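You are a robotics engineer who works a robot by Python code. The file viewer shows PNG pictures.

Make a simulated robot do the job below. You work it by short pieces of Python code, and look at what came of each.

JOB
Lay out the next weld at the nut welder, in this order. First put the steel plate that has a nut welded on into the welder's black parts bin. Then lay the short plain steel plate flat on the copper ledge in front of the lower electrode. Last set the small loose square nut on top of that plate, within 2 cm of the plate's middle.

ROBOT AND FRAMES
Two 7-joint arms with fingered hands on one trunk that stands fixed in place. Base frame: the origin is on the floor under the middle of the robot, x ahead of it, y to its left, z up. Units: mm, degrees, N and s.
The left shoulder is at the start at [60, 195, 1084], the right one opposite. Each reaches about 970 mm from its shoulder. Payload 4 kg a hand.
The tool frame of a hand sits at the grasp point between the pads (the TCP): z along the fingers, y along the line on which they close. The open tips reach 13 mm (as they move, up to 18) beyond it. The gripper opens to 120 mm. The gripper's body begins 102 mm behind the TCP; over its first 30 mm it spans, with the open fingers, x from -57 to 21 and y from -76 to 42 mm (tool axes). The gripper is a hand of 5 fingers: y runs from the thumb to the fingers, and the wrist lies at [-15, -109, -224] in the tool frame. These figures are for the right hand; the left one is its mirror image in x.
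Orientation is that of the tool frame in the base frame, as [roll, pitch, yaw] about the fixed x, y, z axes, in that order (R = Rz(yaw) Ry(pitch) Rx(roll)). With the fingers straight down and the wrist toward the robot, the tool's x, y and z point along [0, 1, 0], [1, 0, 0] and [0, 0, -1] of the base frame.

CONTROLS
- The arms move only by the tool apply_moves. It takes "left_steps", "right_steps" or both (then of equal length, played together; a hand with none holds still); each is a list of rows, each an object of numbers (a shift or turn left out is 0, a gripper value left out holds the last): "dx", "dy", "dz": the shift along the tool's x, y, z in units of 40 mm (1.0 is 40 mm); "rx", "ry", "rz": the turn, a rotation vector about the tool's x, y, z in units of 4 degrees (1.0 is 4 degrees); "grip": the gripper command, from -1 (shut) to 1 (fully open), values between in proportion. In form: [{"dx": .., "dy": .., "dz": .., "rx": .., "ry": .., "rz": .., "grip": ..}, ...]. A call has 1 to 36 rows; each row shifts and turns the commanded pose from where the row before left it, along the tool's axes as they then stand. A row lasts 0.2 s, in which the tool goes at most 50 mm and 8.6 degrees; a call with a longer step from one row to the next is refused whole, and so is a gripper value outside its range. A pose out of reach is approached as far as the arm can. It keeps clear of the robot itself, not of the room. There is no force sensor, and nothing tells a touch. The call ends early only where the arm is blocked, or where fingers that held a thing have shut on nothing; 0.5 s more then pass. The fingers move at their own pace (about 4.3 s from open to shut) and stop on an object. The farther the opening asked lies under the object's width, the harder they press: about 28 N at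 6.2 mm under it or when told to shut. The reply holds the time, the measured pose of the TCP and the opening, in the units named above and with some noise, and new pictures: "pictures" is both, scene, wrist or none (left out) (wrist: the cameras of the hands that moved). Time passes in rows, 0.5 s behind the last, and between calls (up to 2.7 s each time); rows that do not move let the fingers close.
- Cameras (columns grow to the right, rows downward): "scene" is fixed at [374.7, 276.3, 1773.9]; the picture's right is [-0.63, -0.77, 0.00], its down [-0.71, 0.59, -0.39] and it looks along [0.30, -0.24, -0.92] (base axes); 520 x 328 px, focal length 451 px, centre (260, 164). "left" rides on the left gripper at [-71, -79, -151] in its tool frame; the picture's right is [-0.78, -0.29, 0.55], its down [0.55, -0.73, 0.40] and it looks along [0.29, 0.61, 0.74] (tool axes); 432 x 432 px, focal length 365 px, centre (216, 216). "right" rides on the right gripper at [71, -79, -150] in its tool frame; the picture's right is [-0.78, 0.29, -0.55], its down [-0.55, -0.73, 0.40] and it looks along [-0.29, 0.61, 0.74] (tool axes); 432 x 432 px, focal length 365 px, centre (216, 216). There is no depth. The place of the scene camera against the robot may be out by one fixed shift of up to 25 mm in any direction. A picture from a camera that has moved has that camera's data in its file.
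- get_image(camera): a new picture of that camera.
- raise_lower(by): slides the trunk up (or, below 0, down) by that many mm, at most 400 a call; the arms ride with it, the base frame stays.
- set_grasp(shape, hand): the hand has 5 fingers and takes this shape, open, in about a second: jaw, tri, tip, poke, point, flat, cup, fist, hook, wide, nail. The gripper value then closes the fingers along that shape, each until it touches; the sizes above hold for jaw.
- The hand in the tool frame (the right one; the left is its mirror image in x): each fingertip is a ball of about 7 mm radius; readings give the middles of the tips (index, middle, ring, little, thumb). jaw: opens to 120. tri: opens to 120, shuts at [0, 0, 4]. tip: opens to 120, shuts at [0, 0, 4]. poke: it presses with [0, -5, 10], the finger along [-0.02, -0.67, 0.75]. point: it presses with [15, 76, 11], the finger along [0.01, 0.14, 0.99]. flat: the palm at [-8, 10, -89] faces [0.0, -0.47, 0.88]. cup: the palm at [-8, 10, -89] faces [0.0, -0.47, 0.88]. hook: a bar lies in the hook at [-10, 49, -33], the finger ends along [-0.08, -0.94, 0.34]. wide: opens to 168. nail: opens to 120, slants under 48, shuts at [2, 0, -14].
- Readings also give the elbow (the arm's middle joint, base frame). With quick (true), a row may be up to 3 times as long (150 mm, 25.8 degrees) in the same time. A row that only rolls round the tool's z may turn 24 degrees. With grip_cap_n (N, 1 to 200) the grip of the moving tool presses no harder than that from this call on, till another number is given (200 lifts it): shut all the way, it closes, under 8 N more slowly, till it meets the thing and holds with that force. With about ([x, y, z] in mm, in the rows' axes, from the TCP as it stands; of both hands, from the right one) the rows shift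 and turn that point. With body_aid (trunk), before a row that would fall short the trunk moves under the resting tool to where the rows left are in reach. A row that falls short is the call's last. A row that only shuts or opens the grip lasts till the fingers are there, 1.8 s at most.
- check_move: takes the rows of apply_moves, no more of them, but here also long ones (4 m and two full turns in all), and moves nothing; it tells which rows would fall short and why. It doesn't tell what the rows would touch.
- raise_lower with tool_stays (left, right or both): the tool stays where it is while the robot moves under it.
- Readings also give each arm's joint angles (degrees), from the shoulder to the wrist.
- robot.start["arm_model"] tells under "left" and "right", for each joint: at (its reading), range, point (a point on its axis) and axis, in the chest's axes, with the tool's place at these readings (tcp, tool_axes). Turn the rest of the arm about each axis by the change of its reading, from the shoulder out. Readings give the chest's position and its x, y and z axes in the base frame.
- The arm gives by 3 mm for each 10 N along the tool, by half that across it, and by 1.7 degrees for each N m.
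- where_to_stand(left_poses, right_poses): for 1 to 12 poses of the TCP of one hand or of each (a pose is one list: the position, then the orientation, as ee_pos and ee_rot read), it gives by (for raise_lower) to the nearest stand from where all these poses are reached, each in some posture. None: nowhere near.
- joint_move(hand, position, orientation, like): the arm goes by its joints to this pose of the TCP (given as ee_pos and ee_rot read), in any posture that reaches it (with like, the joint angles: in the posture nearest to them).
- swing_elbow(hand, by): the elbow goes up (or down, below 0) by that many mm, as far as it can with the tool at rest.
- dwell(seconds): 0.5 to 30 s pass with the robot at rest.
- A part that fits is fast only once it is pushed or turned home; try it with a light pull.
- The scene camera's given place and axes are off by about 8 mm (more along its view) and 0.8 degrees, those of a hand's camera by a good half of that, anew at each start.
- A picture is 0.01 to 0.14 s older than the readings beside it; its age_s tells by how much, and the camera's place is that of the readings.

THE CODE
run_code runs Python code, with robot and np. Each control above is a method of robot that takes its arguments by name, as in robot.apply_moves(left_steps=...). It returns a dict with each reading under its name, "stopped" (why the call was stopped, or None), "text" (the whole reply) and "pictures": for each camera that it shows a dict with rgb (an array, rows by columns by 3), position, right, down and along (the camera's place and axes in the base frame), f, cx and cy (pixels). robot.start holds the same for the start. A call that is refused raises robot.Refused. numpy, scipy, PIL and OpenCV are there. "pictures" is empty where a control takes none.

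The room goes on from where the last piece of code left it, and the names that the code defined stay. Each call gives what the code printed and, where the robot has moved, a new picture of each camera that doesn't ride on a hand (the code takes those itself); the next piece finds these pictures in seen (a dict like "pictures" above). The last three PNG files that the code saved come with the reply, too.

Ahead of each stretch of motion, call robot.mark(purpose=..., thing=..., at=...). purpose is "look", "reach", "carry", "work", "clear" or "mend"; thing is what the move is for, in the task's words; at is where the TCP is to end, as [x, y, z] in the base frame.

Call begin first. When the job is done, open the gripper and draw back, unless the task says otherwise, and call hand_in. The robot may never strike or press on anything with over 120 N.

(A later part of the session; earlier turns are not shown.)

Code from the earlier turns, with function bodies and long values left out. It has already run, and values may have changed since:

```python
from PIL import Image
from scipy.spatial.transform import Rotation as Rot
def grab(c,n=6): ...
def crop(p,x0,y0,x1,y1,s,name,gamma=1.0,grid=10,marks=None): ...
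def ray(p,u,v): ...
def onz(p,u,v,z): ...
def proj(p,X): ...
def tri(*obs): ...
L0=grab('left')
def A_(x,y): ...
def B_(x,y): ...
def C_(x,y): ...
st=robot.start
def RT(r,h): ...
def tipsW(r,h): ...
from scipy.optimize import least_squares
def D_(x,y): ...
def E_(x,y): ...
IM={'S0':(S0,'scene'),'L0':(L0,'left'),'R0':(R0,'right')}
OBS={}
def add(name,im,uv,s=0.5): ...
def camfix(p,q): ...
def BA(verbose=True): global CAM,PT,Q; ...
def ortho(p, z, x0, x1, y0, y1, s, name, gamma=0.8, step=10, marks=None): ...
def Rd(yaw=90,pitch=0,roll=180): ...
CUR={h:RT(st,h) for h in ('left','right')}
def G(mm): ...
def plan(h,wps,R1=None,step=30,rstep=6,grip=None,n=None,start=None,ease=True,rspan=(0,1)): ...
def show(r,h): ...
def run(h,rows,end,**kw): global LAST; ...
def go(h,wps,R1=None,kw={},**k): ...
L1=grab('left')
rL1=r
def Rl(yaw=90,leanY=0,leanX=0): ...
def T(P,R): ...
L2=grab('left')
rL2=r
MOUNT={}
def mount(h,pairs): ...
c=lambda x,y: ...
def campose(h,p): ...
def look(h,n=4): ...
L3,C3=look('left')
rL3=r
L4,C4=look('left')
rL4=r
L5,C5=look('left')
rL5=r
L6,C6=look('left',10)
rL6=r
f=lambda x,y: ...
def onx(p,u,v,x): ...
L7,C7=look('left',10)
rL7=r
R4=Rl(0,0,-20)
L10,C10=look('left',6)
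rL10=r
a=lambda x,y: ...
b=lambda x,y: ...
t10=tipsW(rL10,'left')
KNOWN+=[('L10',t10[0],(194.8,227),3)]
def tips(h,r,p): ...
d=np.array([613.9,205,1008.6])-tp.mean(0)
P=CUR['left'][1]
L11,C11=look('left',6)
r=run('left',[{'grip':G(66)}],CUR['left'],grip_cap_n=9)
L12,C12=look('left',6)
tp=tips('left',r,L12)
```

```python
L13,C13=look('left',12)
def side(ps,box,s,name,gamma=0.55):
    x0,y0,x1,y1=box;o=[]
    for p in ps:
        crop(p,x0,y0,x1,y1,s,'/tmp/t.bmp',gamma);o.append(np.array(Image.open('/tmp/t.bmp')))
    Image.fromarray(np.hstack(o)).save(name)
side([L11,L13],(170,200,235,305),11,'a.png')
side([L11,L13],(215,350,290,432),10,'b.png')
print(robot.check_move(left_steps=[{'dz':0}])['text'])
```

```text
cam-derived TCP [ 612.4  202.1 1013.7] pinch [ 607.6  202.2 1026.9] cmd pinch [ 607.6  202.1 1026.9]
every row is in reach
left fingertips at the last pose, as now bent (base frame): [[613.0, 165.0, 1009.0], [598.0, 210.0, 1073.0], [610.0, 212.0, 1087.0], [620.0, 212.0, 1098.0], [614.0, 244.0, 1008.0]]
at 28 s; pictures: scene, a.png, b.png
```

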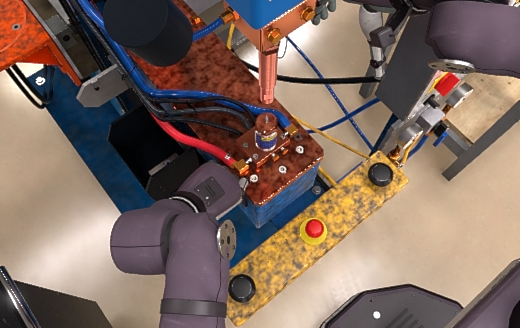

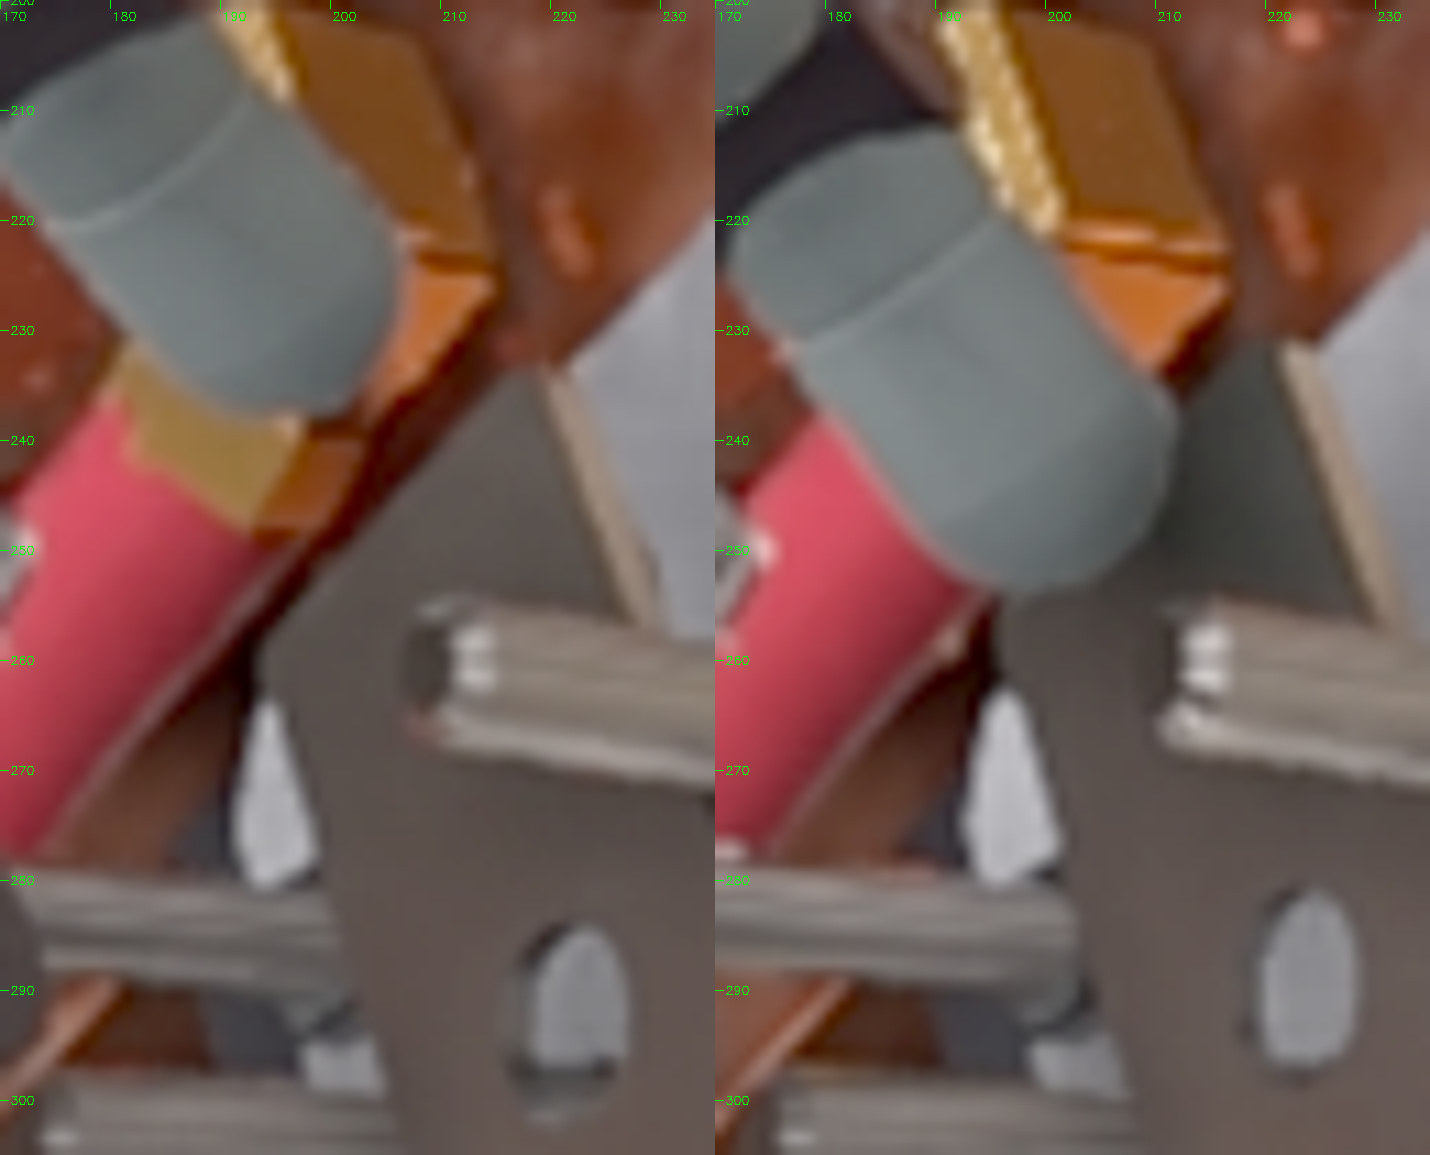

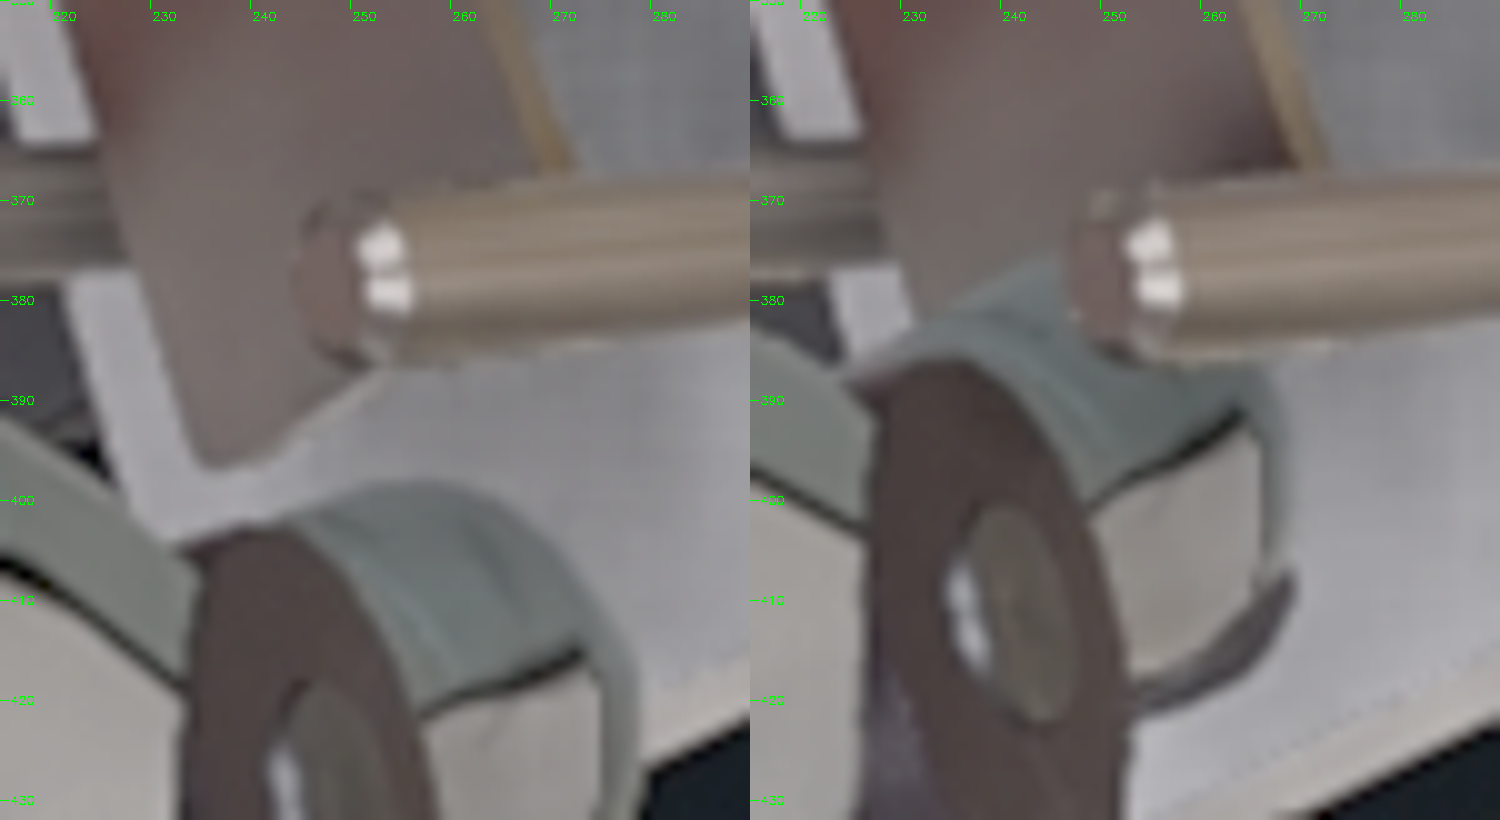

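```python
robot.mark(purpose='mend',thing='short plain steel plate',at=[613,202,1007])
P=CUR['left'][1]
rows,end=plan('left',[P+[0,-1.2,-4]],R4,n=2,grip=G(82))
r=run('left',[{'grip':G(82)}]+rows+[{'grip':G(82)},{'grip':G(66)}],end,grip_cap_n=9)
L14,C14=look('left',8);rL14=r
tp=tips('left',r,L14);print(tp.round(1))
side([L13,L14],(170,200,235,305),11,'a.png')
crop(L14,130,190,350,432,5,'b.png',0.7,grid=20,marks=[proj(C14,X) for X in tp]+[proj(C14,PT['hole'])])
```

```text
t 30.7 stopped None
  ee_pos [611.8, 205.8, 1006.4]
  ee_rot [-179.9, -19.9, -0.1]
  opening 71.6
  fingertips [[0.3, 31.0, 2.8], [7.8, -6.8, -67.2], [24.2, -7.5, -76.1], [37.7, -7.6, -81.7], [-0.2, -38.9, 3.2]]
  joint angles [61.7, 49.1, 88.2, 107.1, -46.7, 53.7, -61.1]
  elbow [220.4, 476.2, 1225.1]
  chest [1.3, 1.5, 1083.8] cmd [ 612.4  200.9 1009.7]
cam-derived TCP [ 611.5  207.3 1008.1] pinch [ 606.7  207.3 1021.3] cmd pinch [ 607.6  200.9 1022.9]
[[ 612.8  175.8 1005. ]
 [ 612.5  245.7 1004.5]]
at 31 s; pictures: scene, a.png, b.png
```

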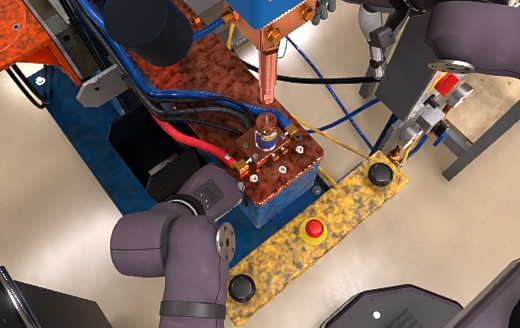

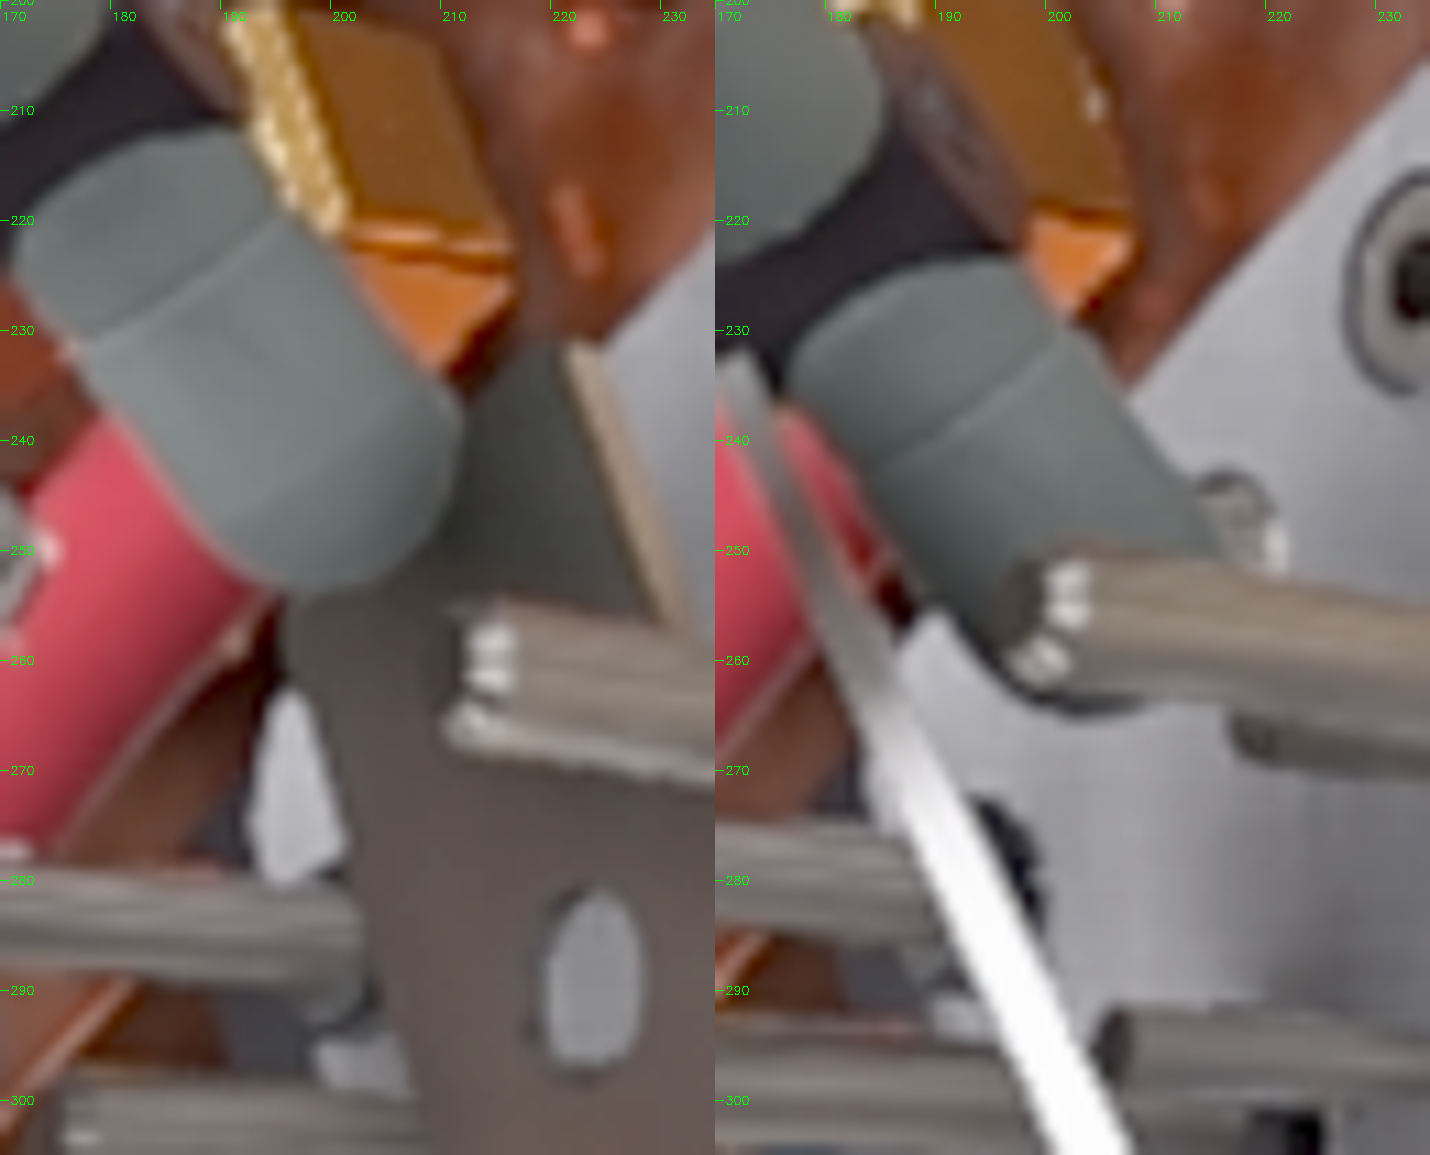

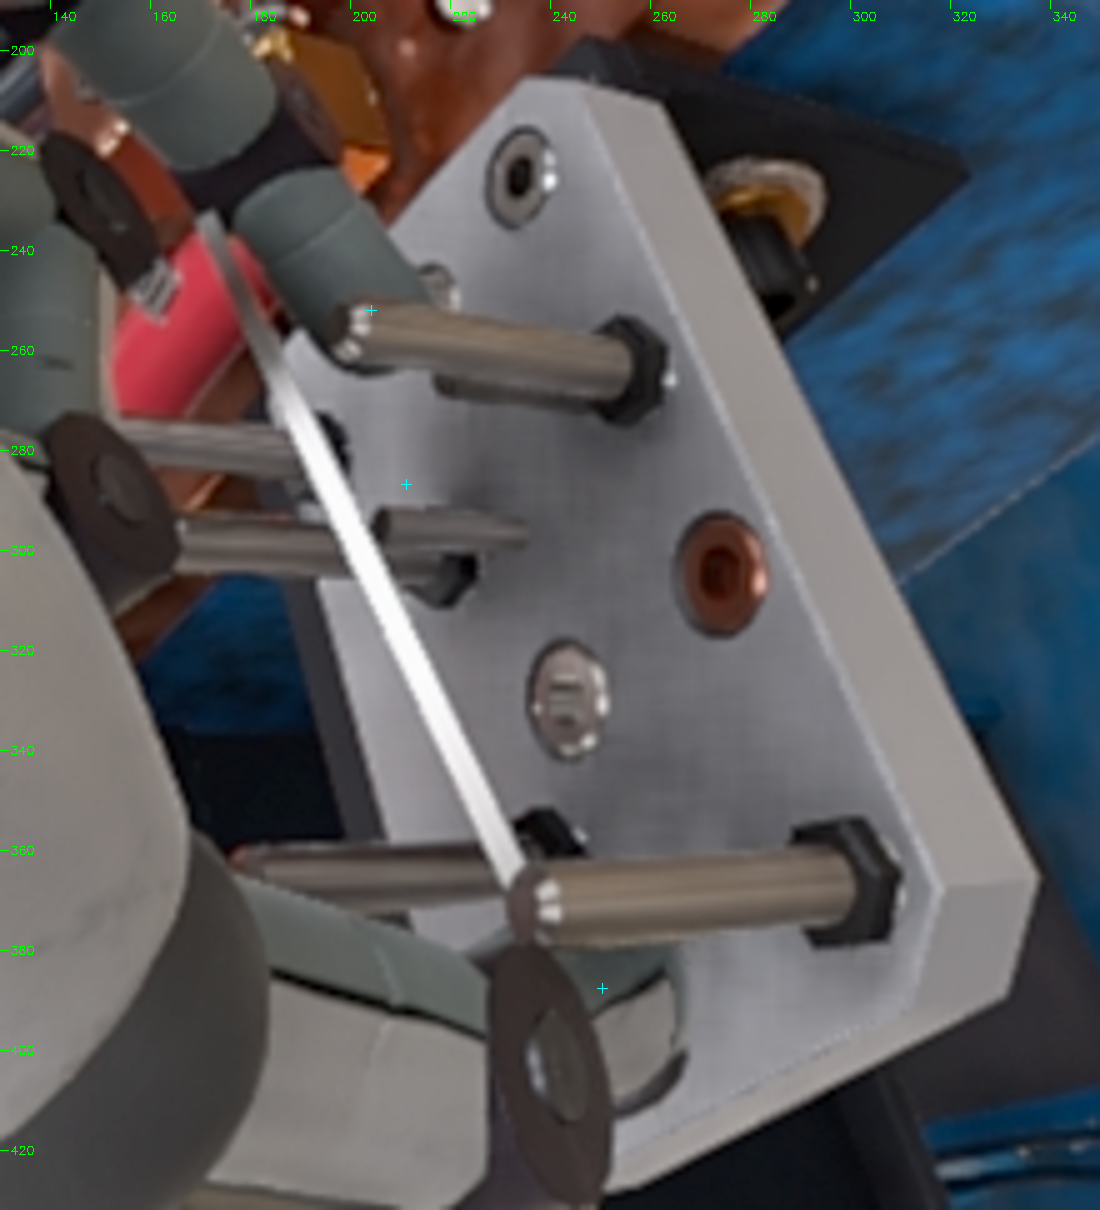

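```python
L15,C15=look('left',16)
crop(L15,150,205,280,432,6,'a.png',0.5)
crop(L15,160,220,230,310,14,'b.png',0.6)
S15=grab('scene',10);crop(S15,170,150,280,240,10,'c.png',0.6)
o,d1=ray(C15,171.5,233);_,d2=ray(C15,233,366);n=np.cross(d1,d2);n/=np.linalg.norm(n);n*=np.sign(n[2]);print('normal',n,'cam',o)
print('tips rel plane',(tp-o)@n)
for t in range(140,190,5): print(t,(o+d1*t).round(1),(o+ray(C15,185.5,272)[1]*(t+20)).round(1),(o+d2*(t-15)).round(1))
for uv in ((206,295.5),(219,266.5)): print('support',onz(C15,*uv,1004.9).round(1))
print(proj(C15,PT['red']),proj(C15,PT['screw']))
```

```text
cam-derived TCP [ 611.5  207.3 1008.1] pinch [ 606.7  207.3 1021.3] cmd pinch [ 606.7  207.3 1021.3]
normal [0.7027671  0.13231793 0.6990067 ] cam [ 496.50558595  281.67979623 1118.24371569]
tips rel plane [-11.44740705  -2.78640551]
140 [ 582.5  196.6 1047.9] [ 601.7  199.2 1030.3] [ 584.5  247.4 1036.3]
145 [ 585.6  193.5 1045.3] [ 605.   196.6 1027.6] [ 588.  246. 1033.]
150 [ 588.7  190.5 1042.8] [ 608.3  194.  1024.9] [ 591.5  244.6 1029.8]
155 [ 591.8  187.4 1040.3] [ 611.6  191.4 1022.1] [ 595.   243.2 1026.5]
160 [ 594.8  184.4 1037.8] [ 614.8  188.8 1019.4] [ 598.5  241.9 1023.2]
165 [ 597.9  181.4 1035.3] [ 618.1  186.3 1016.6] [ 602.   240.5 1019.9]
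170 [ 601.   178.3 1032.8] [ 621.4  183.7 1013.9] [ 605.6  239.1 1016.7]
175 [ 604.   175.3 1030.3] [ 624.7  181.1 1011.1] [ 609.1  237.8 1013.4]
180 [ 607.1  172.2 1027.8] [ 628.   178.5 1008.4] [ 612.6  236.4 1010.1]
185 [ 610.2  169.2 1025.2] [ 631.3  175.9 1005.6] [ 616.1  235.  1006.8]
support [ 621.6  196.7 1004.9]
support [ 606.3  189.6 1004.9]
[273.60349201 304.39105731] [234.35789012 225.5026668 ]
at 31 s; pictures: a.png, b.png, c.png
```

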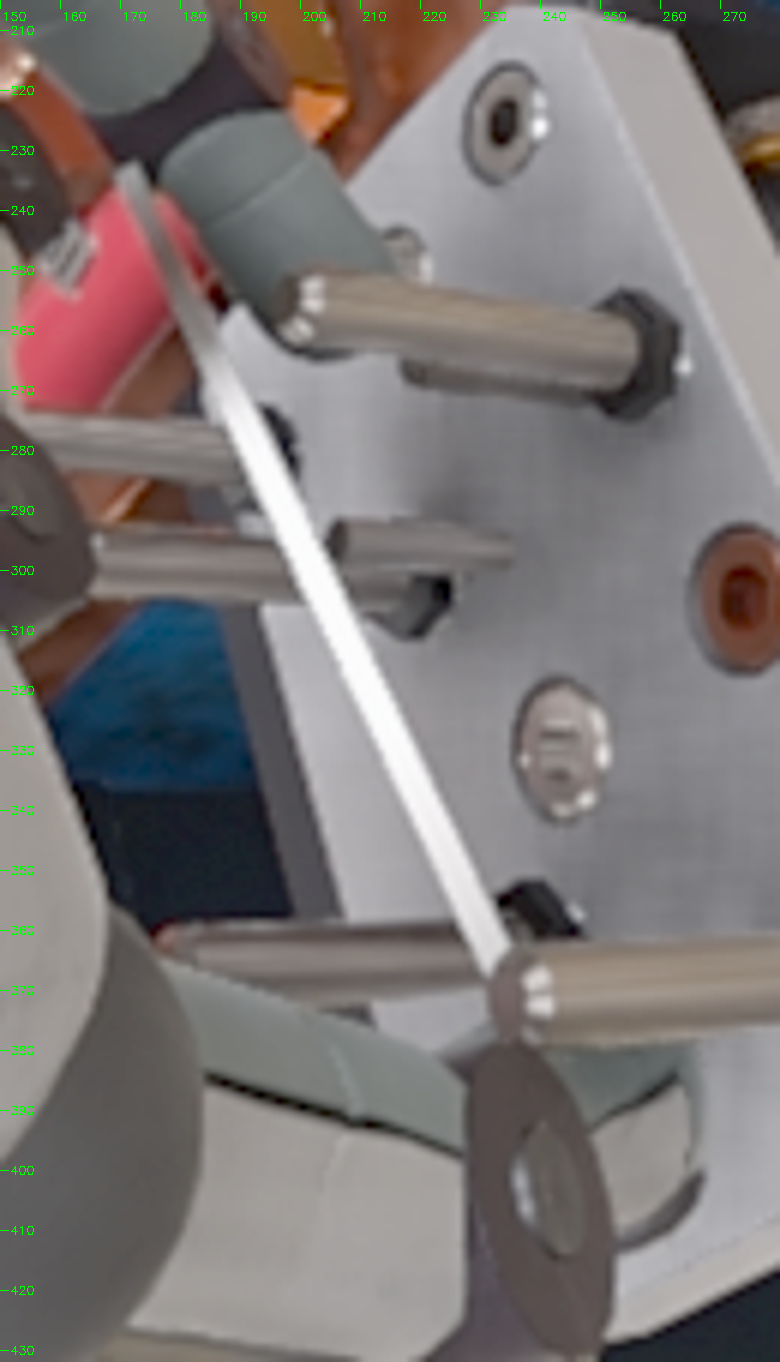

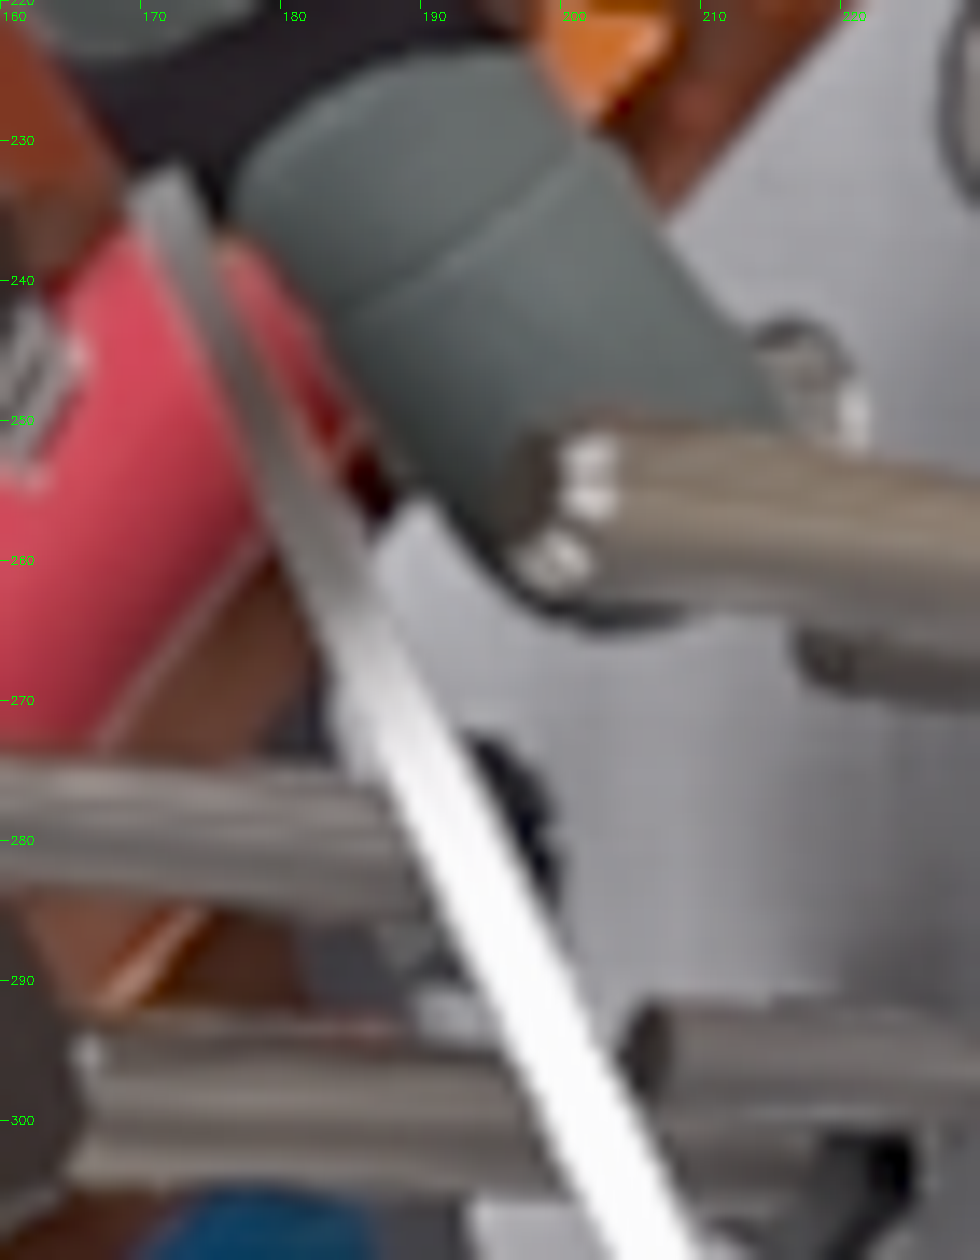

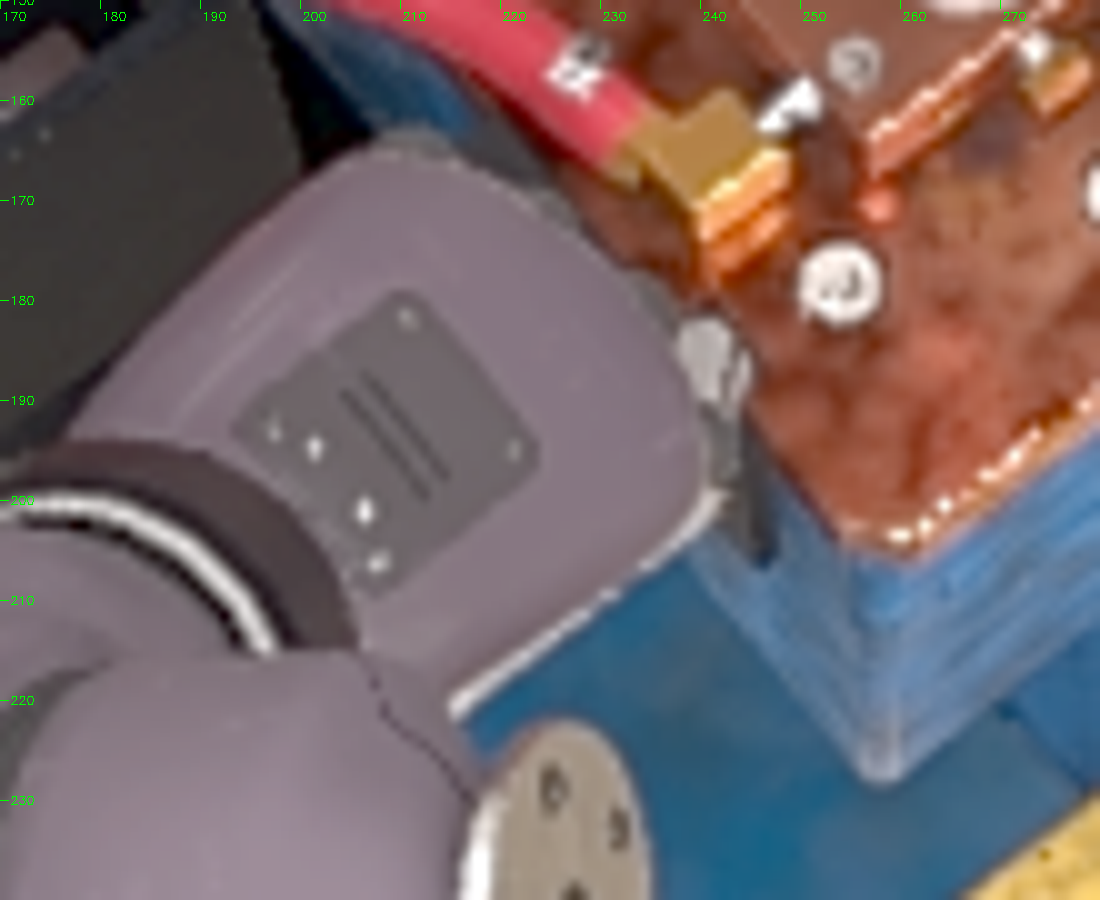

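```python
r=run('left',[{'grip':G(g)} for g in (74,78,82,88)],CUR['left'])
L16,C16=look('left',8);rL16=r
tp=tips('left',r,L16);print(tp.round(1))
crop(L16,130,190,350,432,5,'b.png',0.7,grid=20,marks=[proj(C16,X) for X in tp]+[proj(C16,PT[k]) for k in ('hole','red','screw')])
```

```text
t 32.5 stopped None
  ee_pos [610.2, 203.3, 1007.2]
  ee_rot [179.9, -20.0, 0.0]
  opening 86.2
  fingertips [[-0.4, 50.6, 5.4], [7.7, -7.4, -55.8], [24.5, -9.4, -65.7], [37.0, -11.1, -72.5], [-0.5, -51.0, 3.0]]
  joint angles [61.6, 49.2, 88.2, 107.3, -46.6, 53.5, -61.1]
  elbow [220.3, 478.9, 1224.2]
  chest [2.1, 0.6, 1084.0] cmd [ 611.5  207.3 1008.1]
cam-derived TCP [ 611.   202.5 1008.4] pinch [ 606.2  202.5 1021.6] cmd pinch [ 606.7  207.3 1021.3]
[[ 612.   152.1 1002.9]
 [ 611.5  253.7 1004.9]]
at 33 s; pictures: scene, b.png
```

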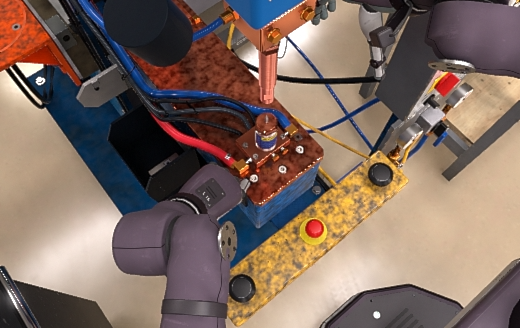

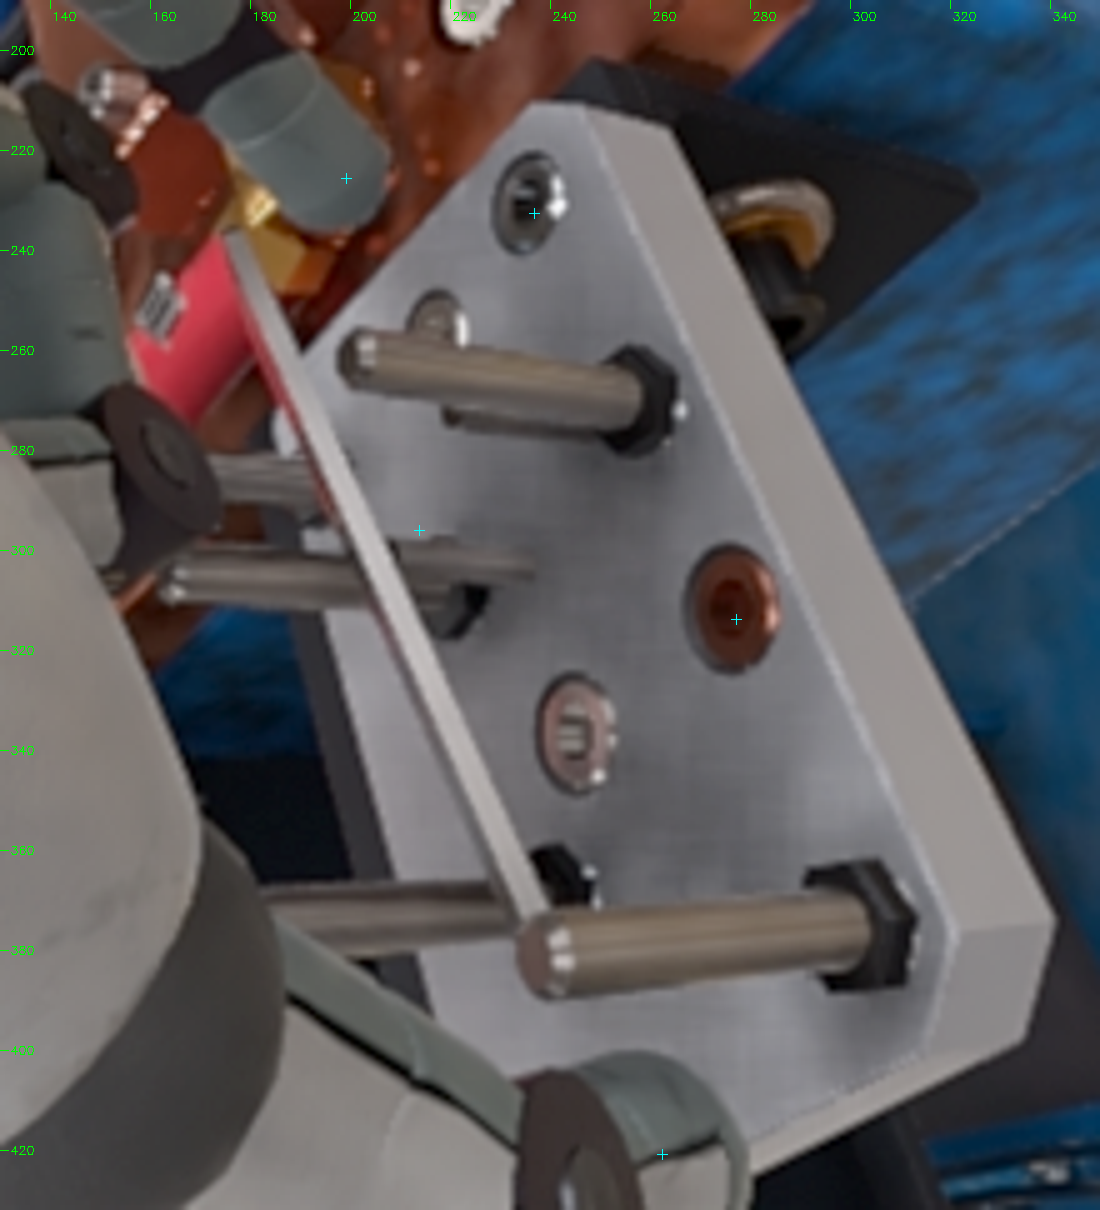

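```python
R5=Rl(90,0,0)
robot.mark(purpose='mend',thing='short plain steel plate',at=T([630,210,1050],R5).round().tolist())
P=CUR['left'][1]
rows1,e1=plan('left',[P+[0,1.5,15],P+[0,3,38]],R4,n=3,grip=G(88),ease=False)
rows2,e2=plan('left',[[618,208,1058],[627,210,1050],T([630,210,1050],R5)],R5,step=26,rstep=7.5,grip=G(34),start=e1)
print(len(rows2),robot.check_move(left_steps=rows1+rows2)['text'])
r=run('left',rows1+rows2,e2)
L17,C17=look('left',8);rL17=r
tp=tips('left',r,L17);print(tp.round(1))
crop(L17,120,200,340,432,5,'b.png',0.7,grid=20,marks=[proj(C17,X) for X in tp]+[proj(C17,PT[k]) for k in ('hole','red','screw')])
S17=grab('scene',6);crop(S17,170,150,280,240,8,'c.png',0.6)
```

```text
16 every row is in reach
left fingertips at the last pose, as now bent (base frame): [[682.0, 210.0, 1030.0], [624.0, 218.0, 1091.0], [621.0, 234.0, 1101.0], [620.0, 247.0, 1108.0], [580.0, 210.0, 1032.0]]
t 36.9 stopped None
  ee_pos [630.9, 209.6, 1035.1]
  ee_rot [179.4, -0.1, 90.0]
  opening 34.2
  fingertips [[-0.9, 23.8, -12.8], [7.7, -7.4, -55.8], [24.6, -10.2, -64.9], [37.0, -11.1, -72.5], [0.4, -25.4, -13.9]]
  joint angles [30.7, 18.6, 43.3, 116.2, -75.3, 33.9, 60.3]
  elbow [192.0, 352.7, 1370.5]
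  chest [2.0, -1.1, 1082.7] cmd [ 630.  210. 1036.]
cam-derived TCP [ 630.7  210.1 1035.2] pinch [ 630.6  210.1 1049.2] cmd pinch [ 630.  210. 1050.]
[[ 654.5  209.  1048.1]
 [ 605.3  210.3 1048.9]]
at 37 s; pictures: scene, b.png, c.png
```

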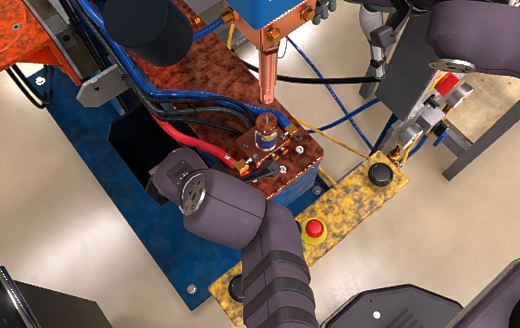

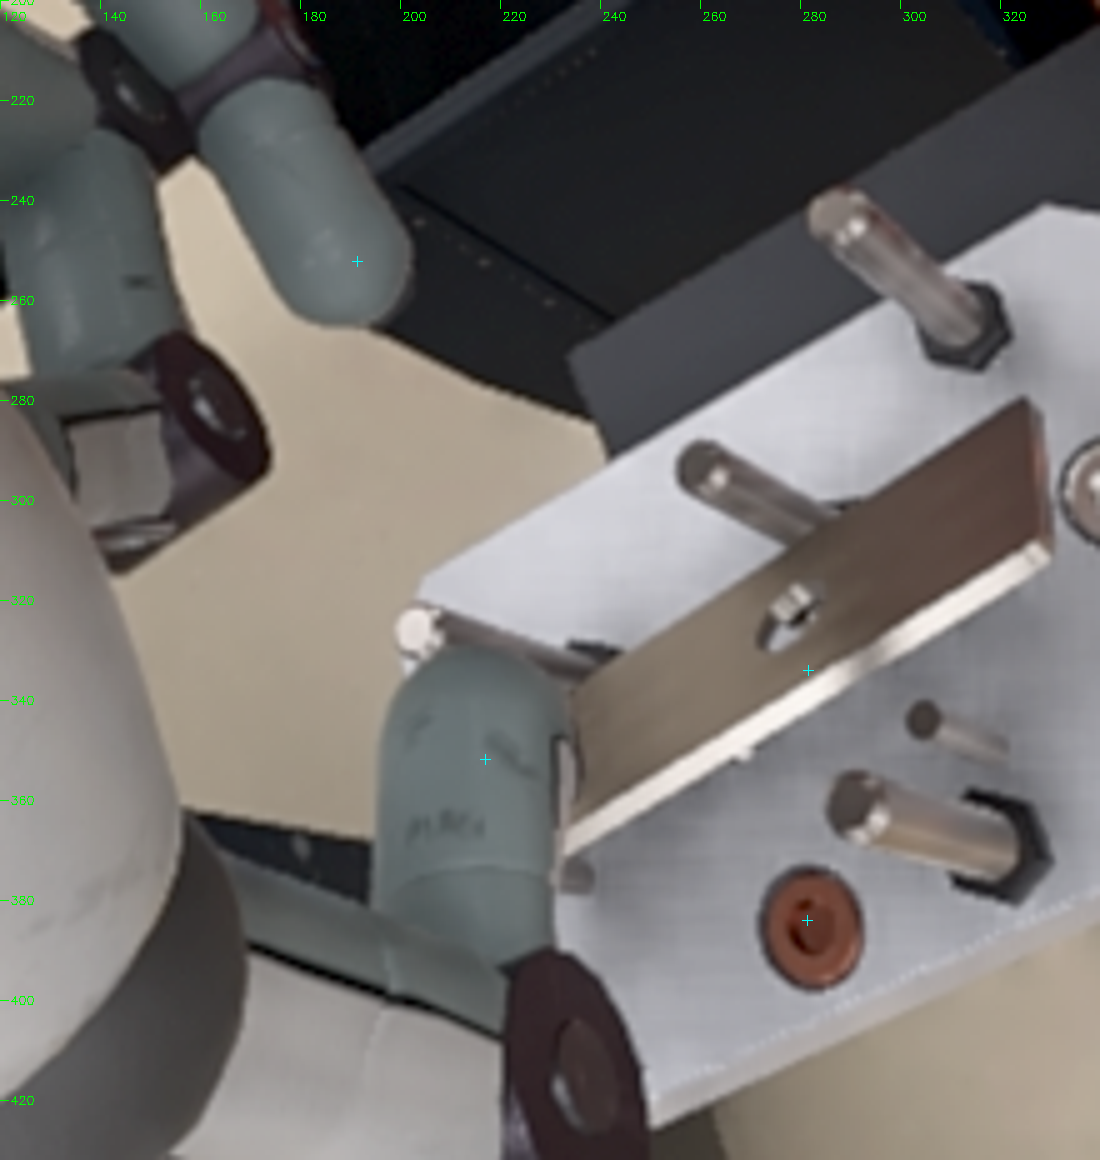

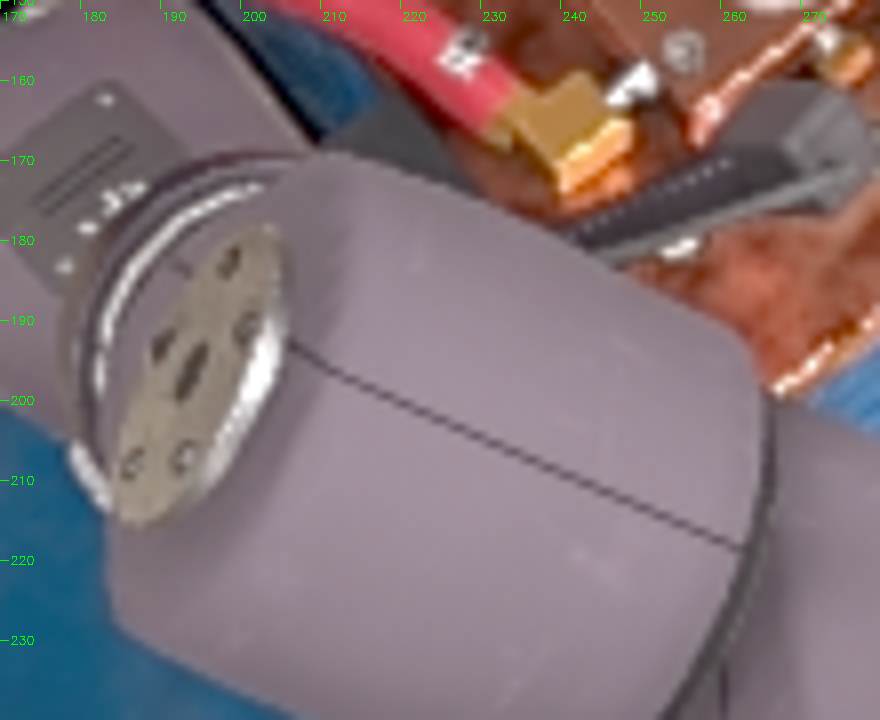

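```python
def refine(C,obs):
    def res(q):
        c=camfix(C,q);return np.r_[np.concatenate([(proj(c,X)-uv)/0.5 for X,uv in obs]),q/[.7,.7,.7,.12,.12,.12]]
    s=least_squares(res,np.zeros(6));return camfix(C,s.x)
g=lambda x,y:(120+x/5,200+y/5);h=lambda x,y:(130+x/5,190+y/5)
C17r=refine(C17,[(PT['red'],g(811,928))]);C16r=refine(C16,[(PT['red'],h(730,608)),(PT['screw'],h(528,203))])
print('near corner',tri((C17r,*g(1038,538)),(C16r,*h(222,232))))
print('supp1',tri((C17r,*g(923,719)),(C15,219,266.5)))
for k in ('pin1top','pin2top','pin4top','pin5top'): print(k,proj(C17r,PT[k]).round(1))
print([g(*x) for x in ((835,212),(857,800),(418,630),(702,463))])
print('supp3 base',onz(C17r,*g(578,877),986))
def linedist(C,A,B,uv):
    a,b=proj(C,A),proj(C,B);d=(b-a)/np.linalg.norm(b-a);e=np.array(uv)-a;return d[0]*e[1]-d[1]*e[0]
def corners(x):
    R=Rot.from_rotvec(np.radians(x[3:])).as_matrix()
    return {k:x[:3]+R@np.array(v) for k,v in dict(nR=(-12.3,-36.8,0),fR=(12.3,-36.8,0),nL=(-12.3,36.8,0),fL=(12.3,36.8,0),hole=(0,-8.2,0)).items()}
def res(x):
    c=corners(x)
    return np.r_[proj(C17r,c['nR'])-g(1038,538),proj(C17r,c['fR'])-g(1026,394),proj(C17r,c['hole'])-g(788,617),proj(C16r,c['nR'])-h(222,232),
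      linedist(C17r,c['nR'],c['nL'],g(575,822)),linedist(C17r,c['fR'],c['fL'],g(580,682)),linedist(C16r,c['nR'],c['nL'],h(518,915))]
s=least_squares(res,[613,207,1013,0,42,5]);print(s.x.round(1),s.fun.round(1));cs=corners(s.x);print({k:v.round(1) for k,v in cs.items()})
crop(L17,195,270,340,410,9,'b.png',0.7,marks=[proj(C17r,v) for v in cs.values()])
```

```text
near corner (array([ 609.54514406,  167.63583133, 1023.91368238]), [0.04095419479143254, 0.04095419479123703])
supp1 (array([ 606.7061746 ,  189.03310658, 1004.2349717 ]), [0.1862923404655356, 0.18629234046539417])
pin1top [287.4 242.8]
pin2top [291.1 361.5]
pin4top [202.8 326.6]
pin5top [259.5 293.8]
[(287.0, 242.4), (291.4, 360.0), (203.6, 326.0), (260.4, 292.6)]
supp3 base [613.73073051 238.24544059 986.        ]
[ 618.6  202.9 1010.4   -8.2   41.3   -3. ] [-0.1  0.2 -0.2 -0.   0.1 -0.4  0.1 -0.1 -0.   0.3 -0.1]
{'nR': array([ 609.4,  167.7, 1024. ]), 'fR': array([ 627.9,  165.3, 1007.9]), 'nL': array([ 609.3,  240.5, 1013. ]), 'fL': array([627.7, 238.1, 996.9]), 'hole': array([ 618.6,  194.8, 1011.7])}
at 37 s; pictures: b.png
```

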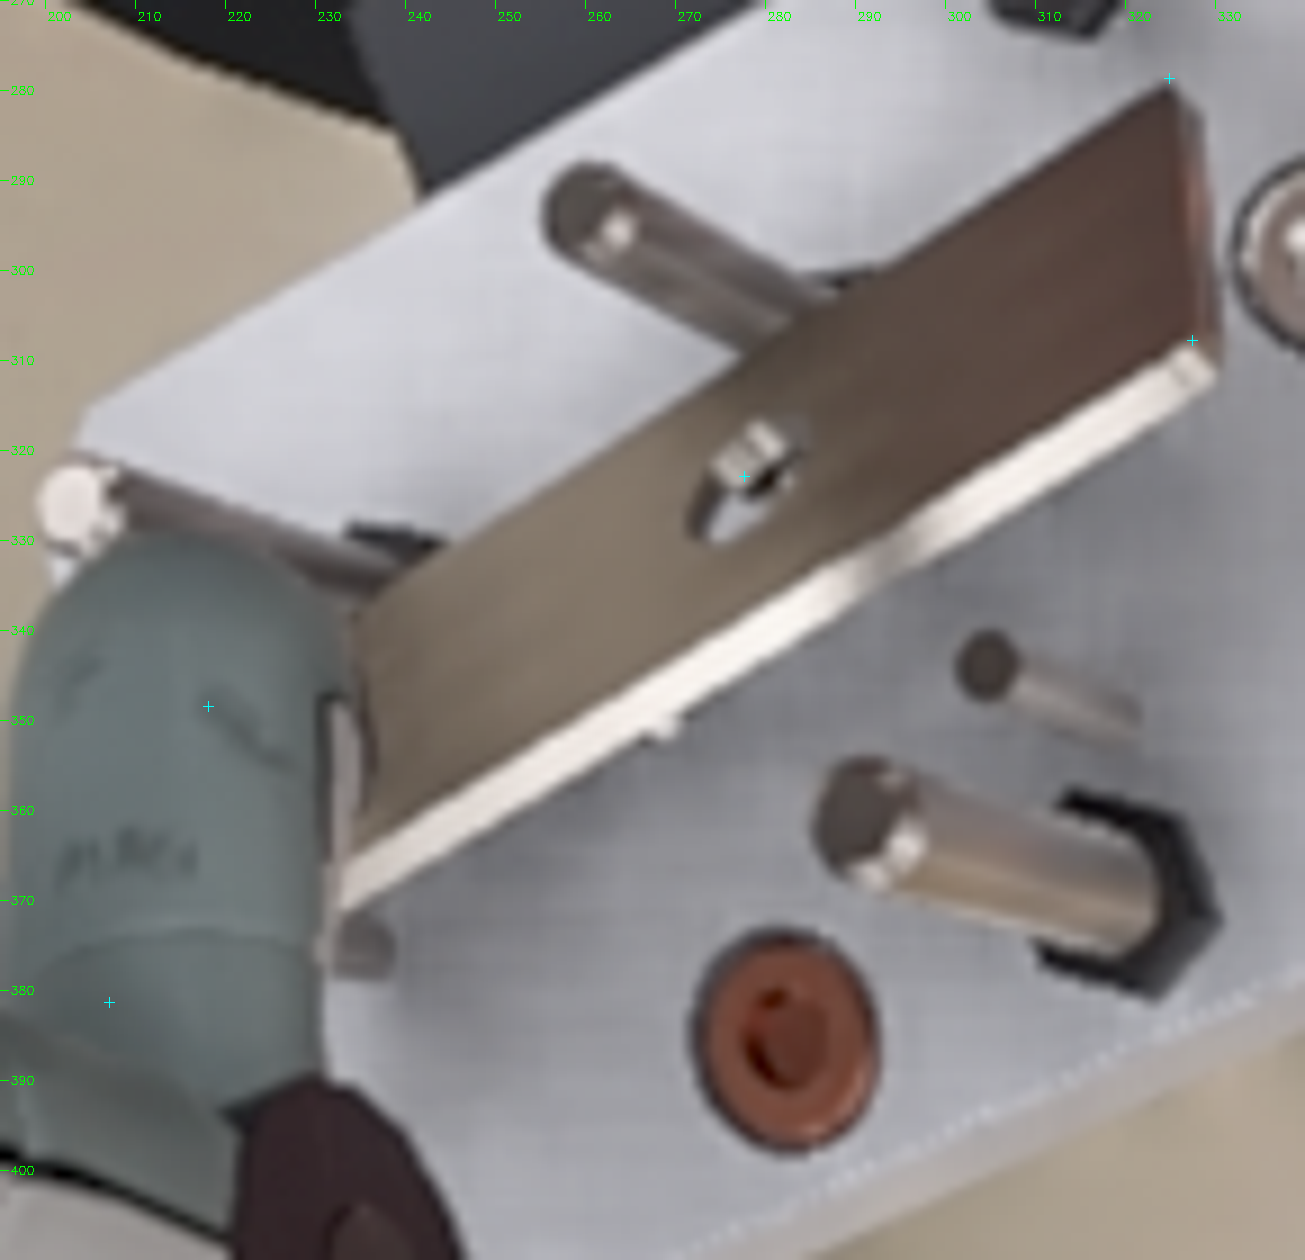

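```python
off=CUR['left'][1]-tp[0]
robot.mark(purpose='mend',thing='short plain steel plate',at=(np.array([611,178,1016])+off).round().tolist())
rows1,e1=plan('left',[np.array(p)+off for p in ([630,186,1043],[617,177.5,1032])],R5,step=14,grip=G(34))
rows2,e2=plan('left',[np.array(p)+off for p in ([616.2,177.5,1026],[613,178,1020.5],[611,178.3,1016])],R5,step=4,grip=G(34),start=e1,ease=False)
r=run('left',rows1+rows2,e2)
L18,C18=look('left',8);rL18=r
tp=tips('left',r,L18);print(tp.round(1))
crop(L18,90,150,310,380,5,'b.png',0.7,grid=20,marks=[proj(C18,X) for X in tp]+[proj(C18,PT[k]) for k in ('hole','red','screw','pp_farR','pp_nearR','pp_farL')])
```

```text
t 39.3 stopped None
  ee_pos [587.4, 178.4, 1004.8]
  ee_rot [179.8, 0.1, 90.0]
  opening 34.2
  fingertips [[-0.9, 23.8, -12.8], [7.7, -7.4, -55.8], [24.6, -10.2, -64.9], [37.0, -11.1, -72.5], [0.4, -25.4, -13.9]]
  joint angles [28.9, 15.2, 40.7, 127.1, -86.0, 30.2, 75.4]
  elbow [178.2, 346.3, 1386.2]
  chest [1.9, -1.2, 1082.7] cmd [ 587.2  179.4 1003.1]
cam-derived TCP [ 587.7  179.3 1005.1] pinch [ 587.6  179.3 1019.1] cmd pinch [ 587.2  179.4 1017.1]
[[ 611.3  178.1 1017.9]
 [ 562.1  179.4 1018.8]]
at 39 s; pictures: scene, b.png
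```

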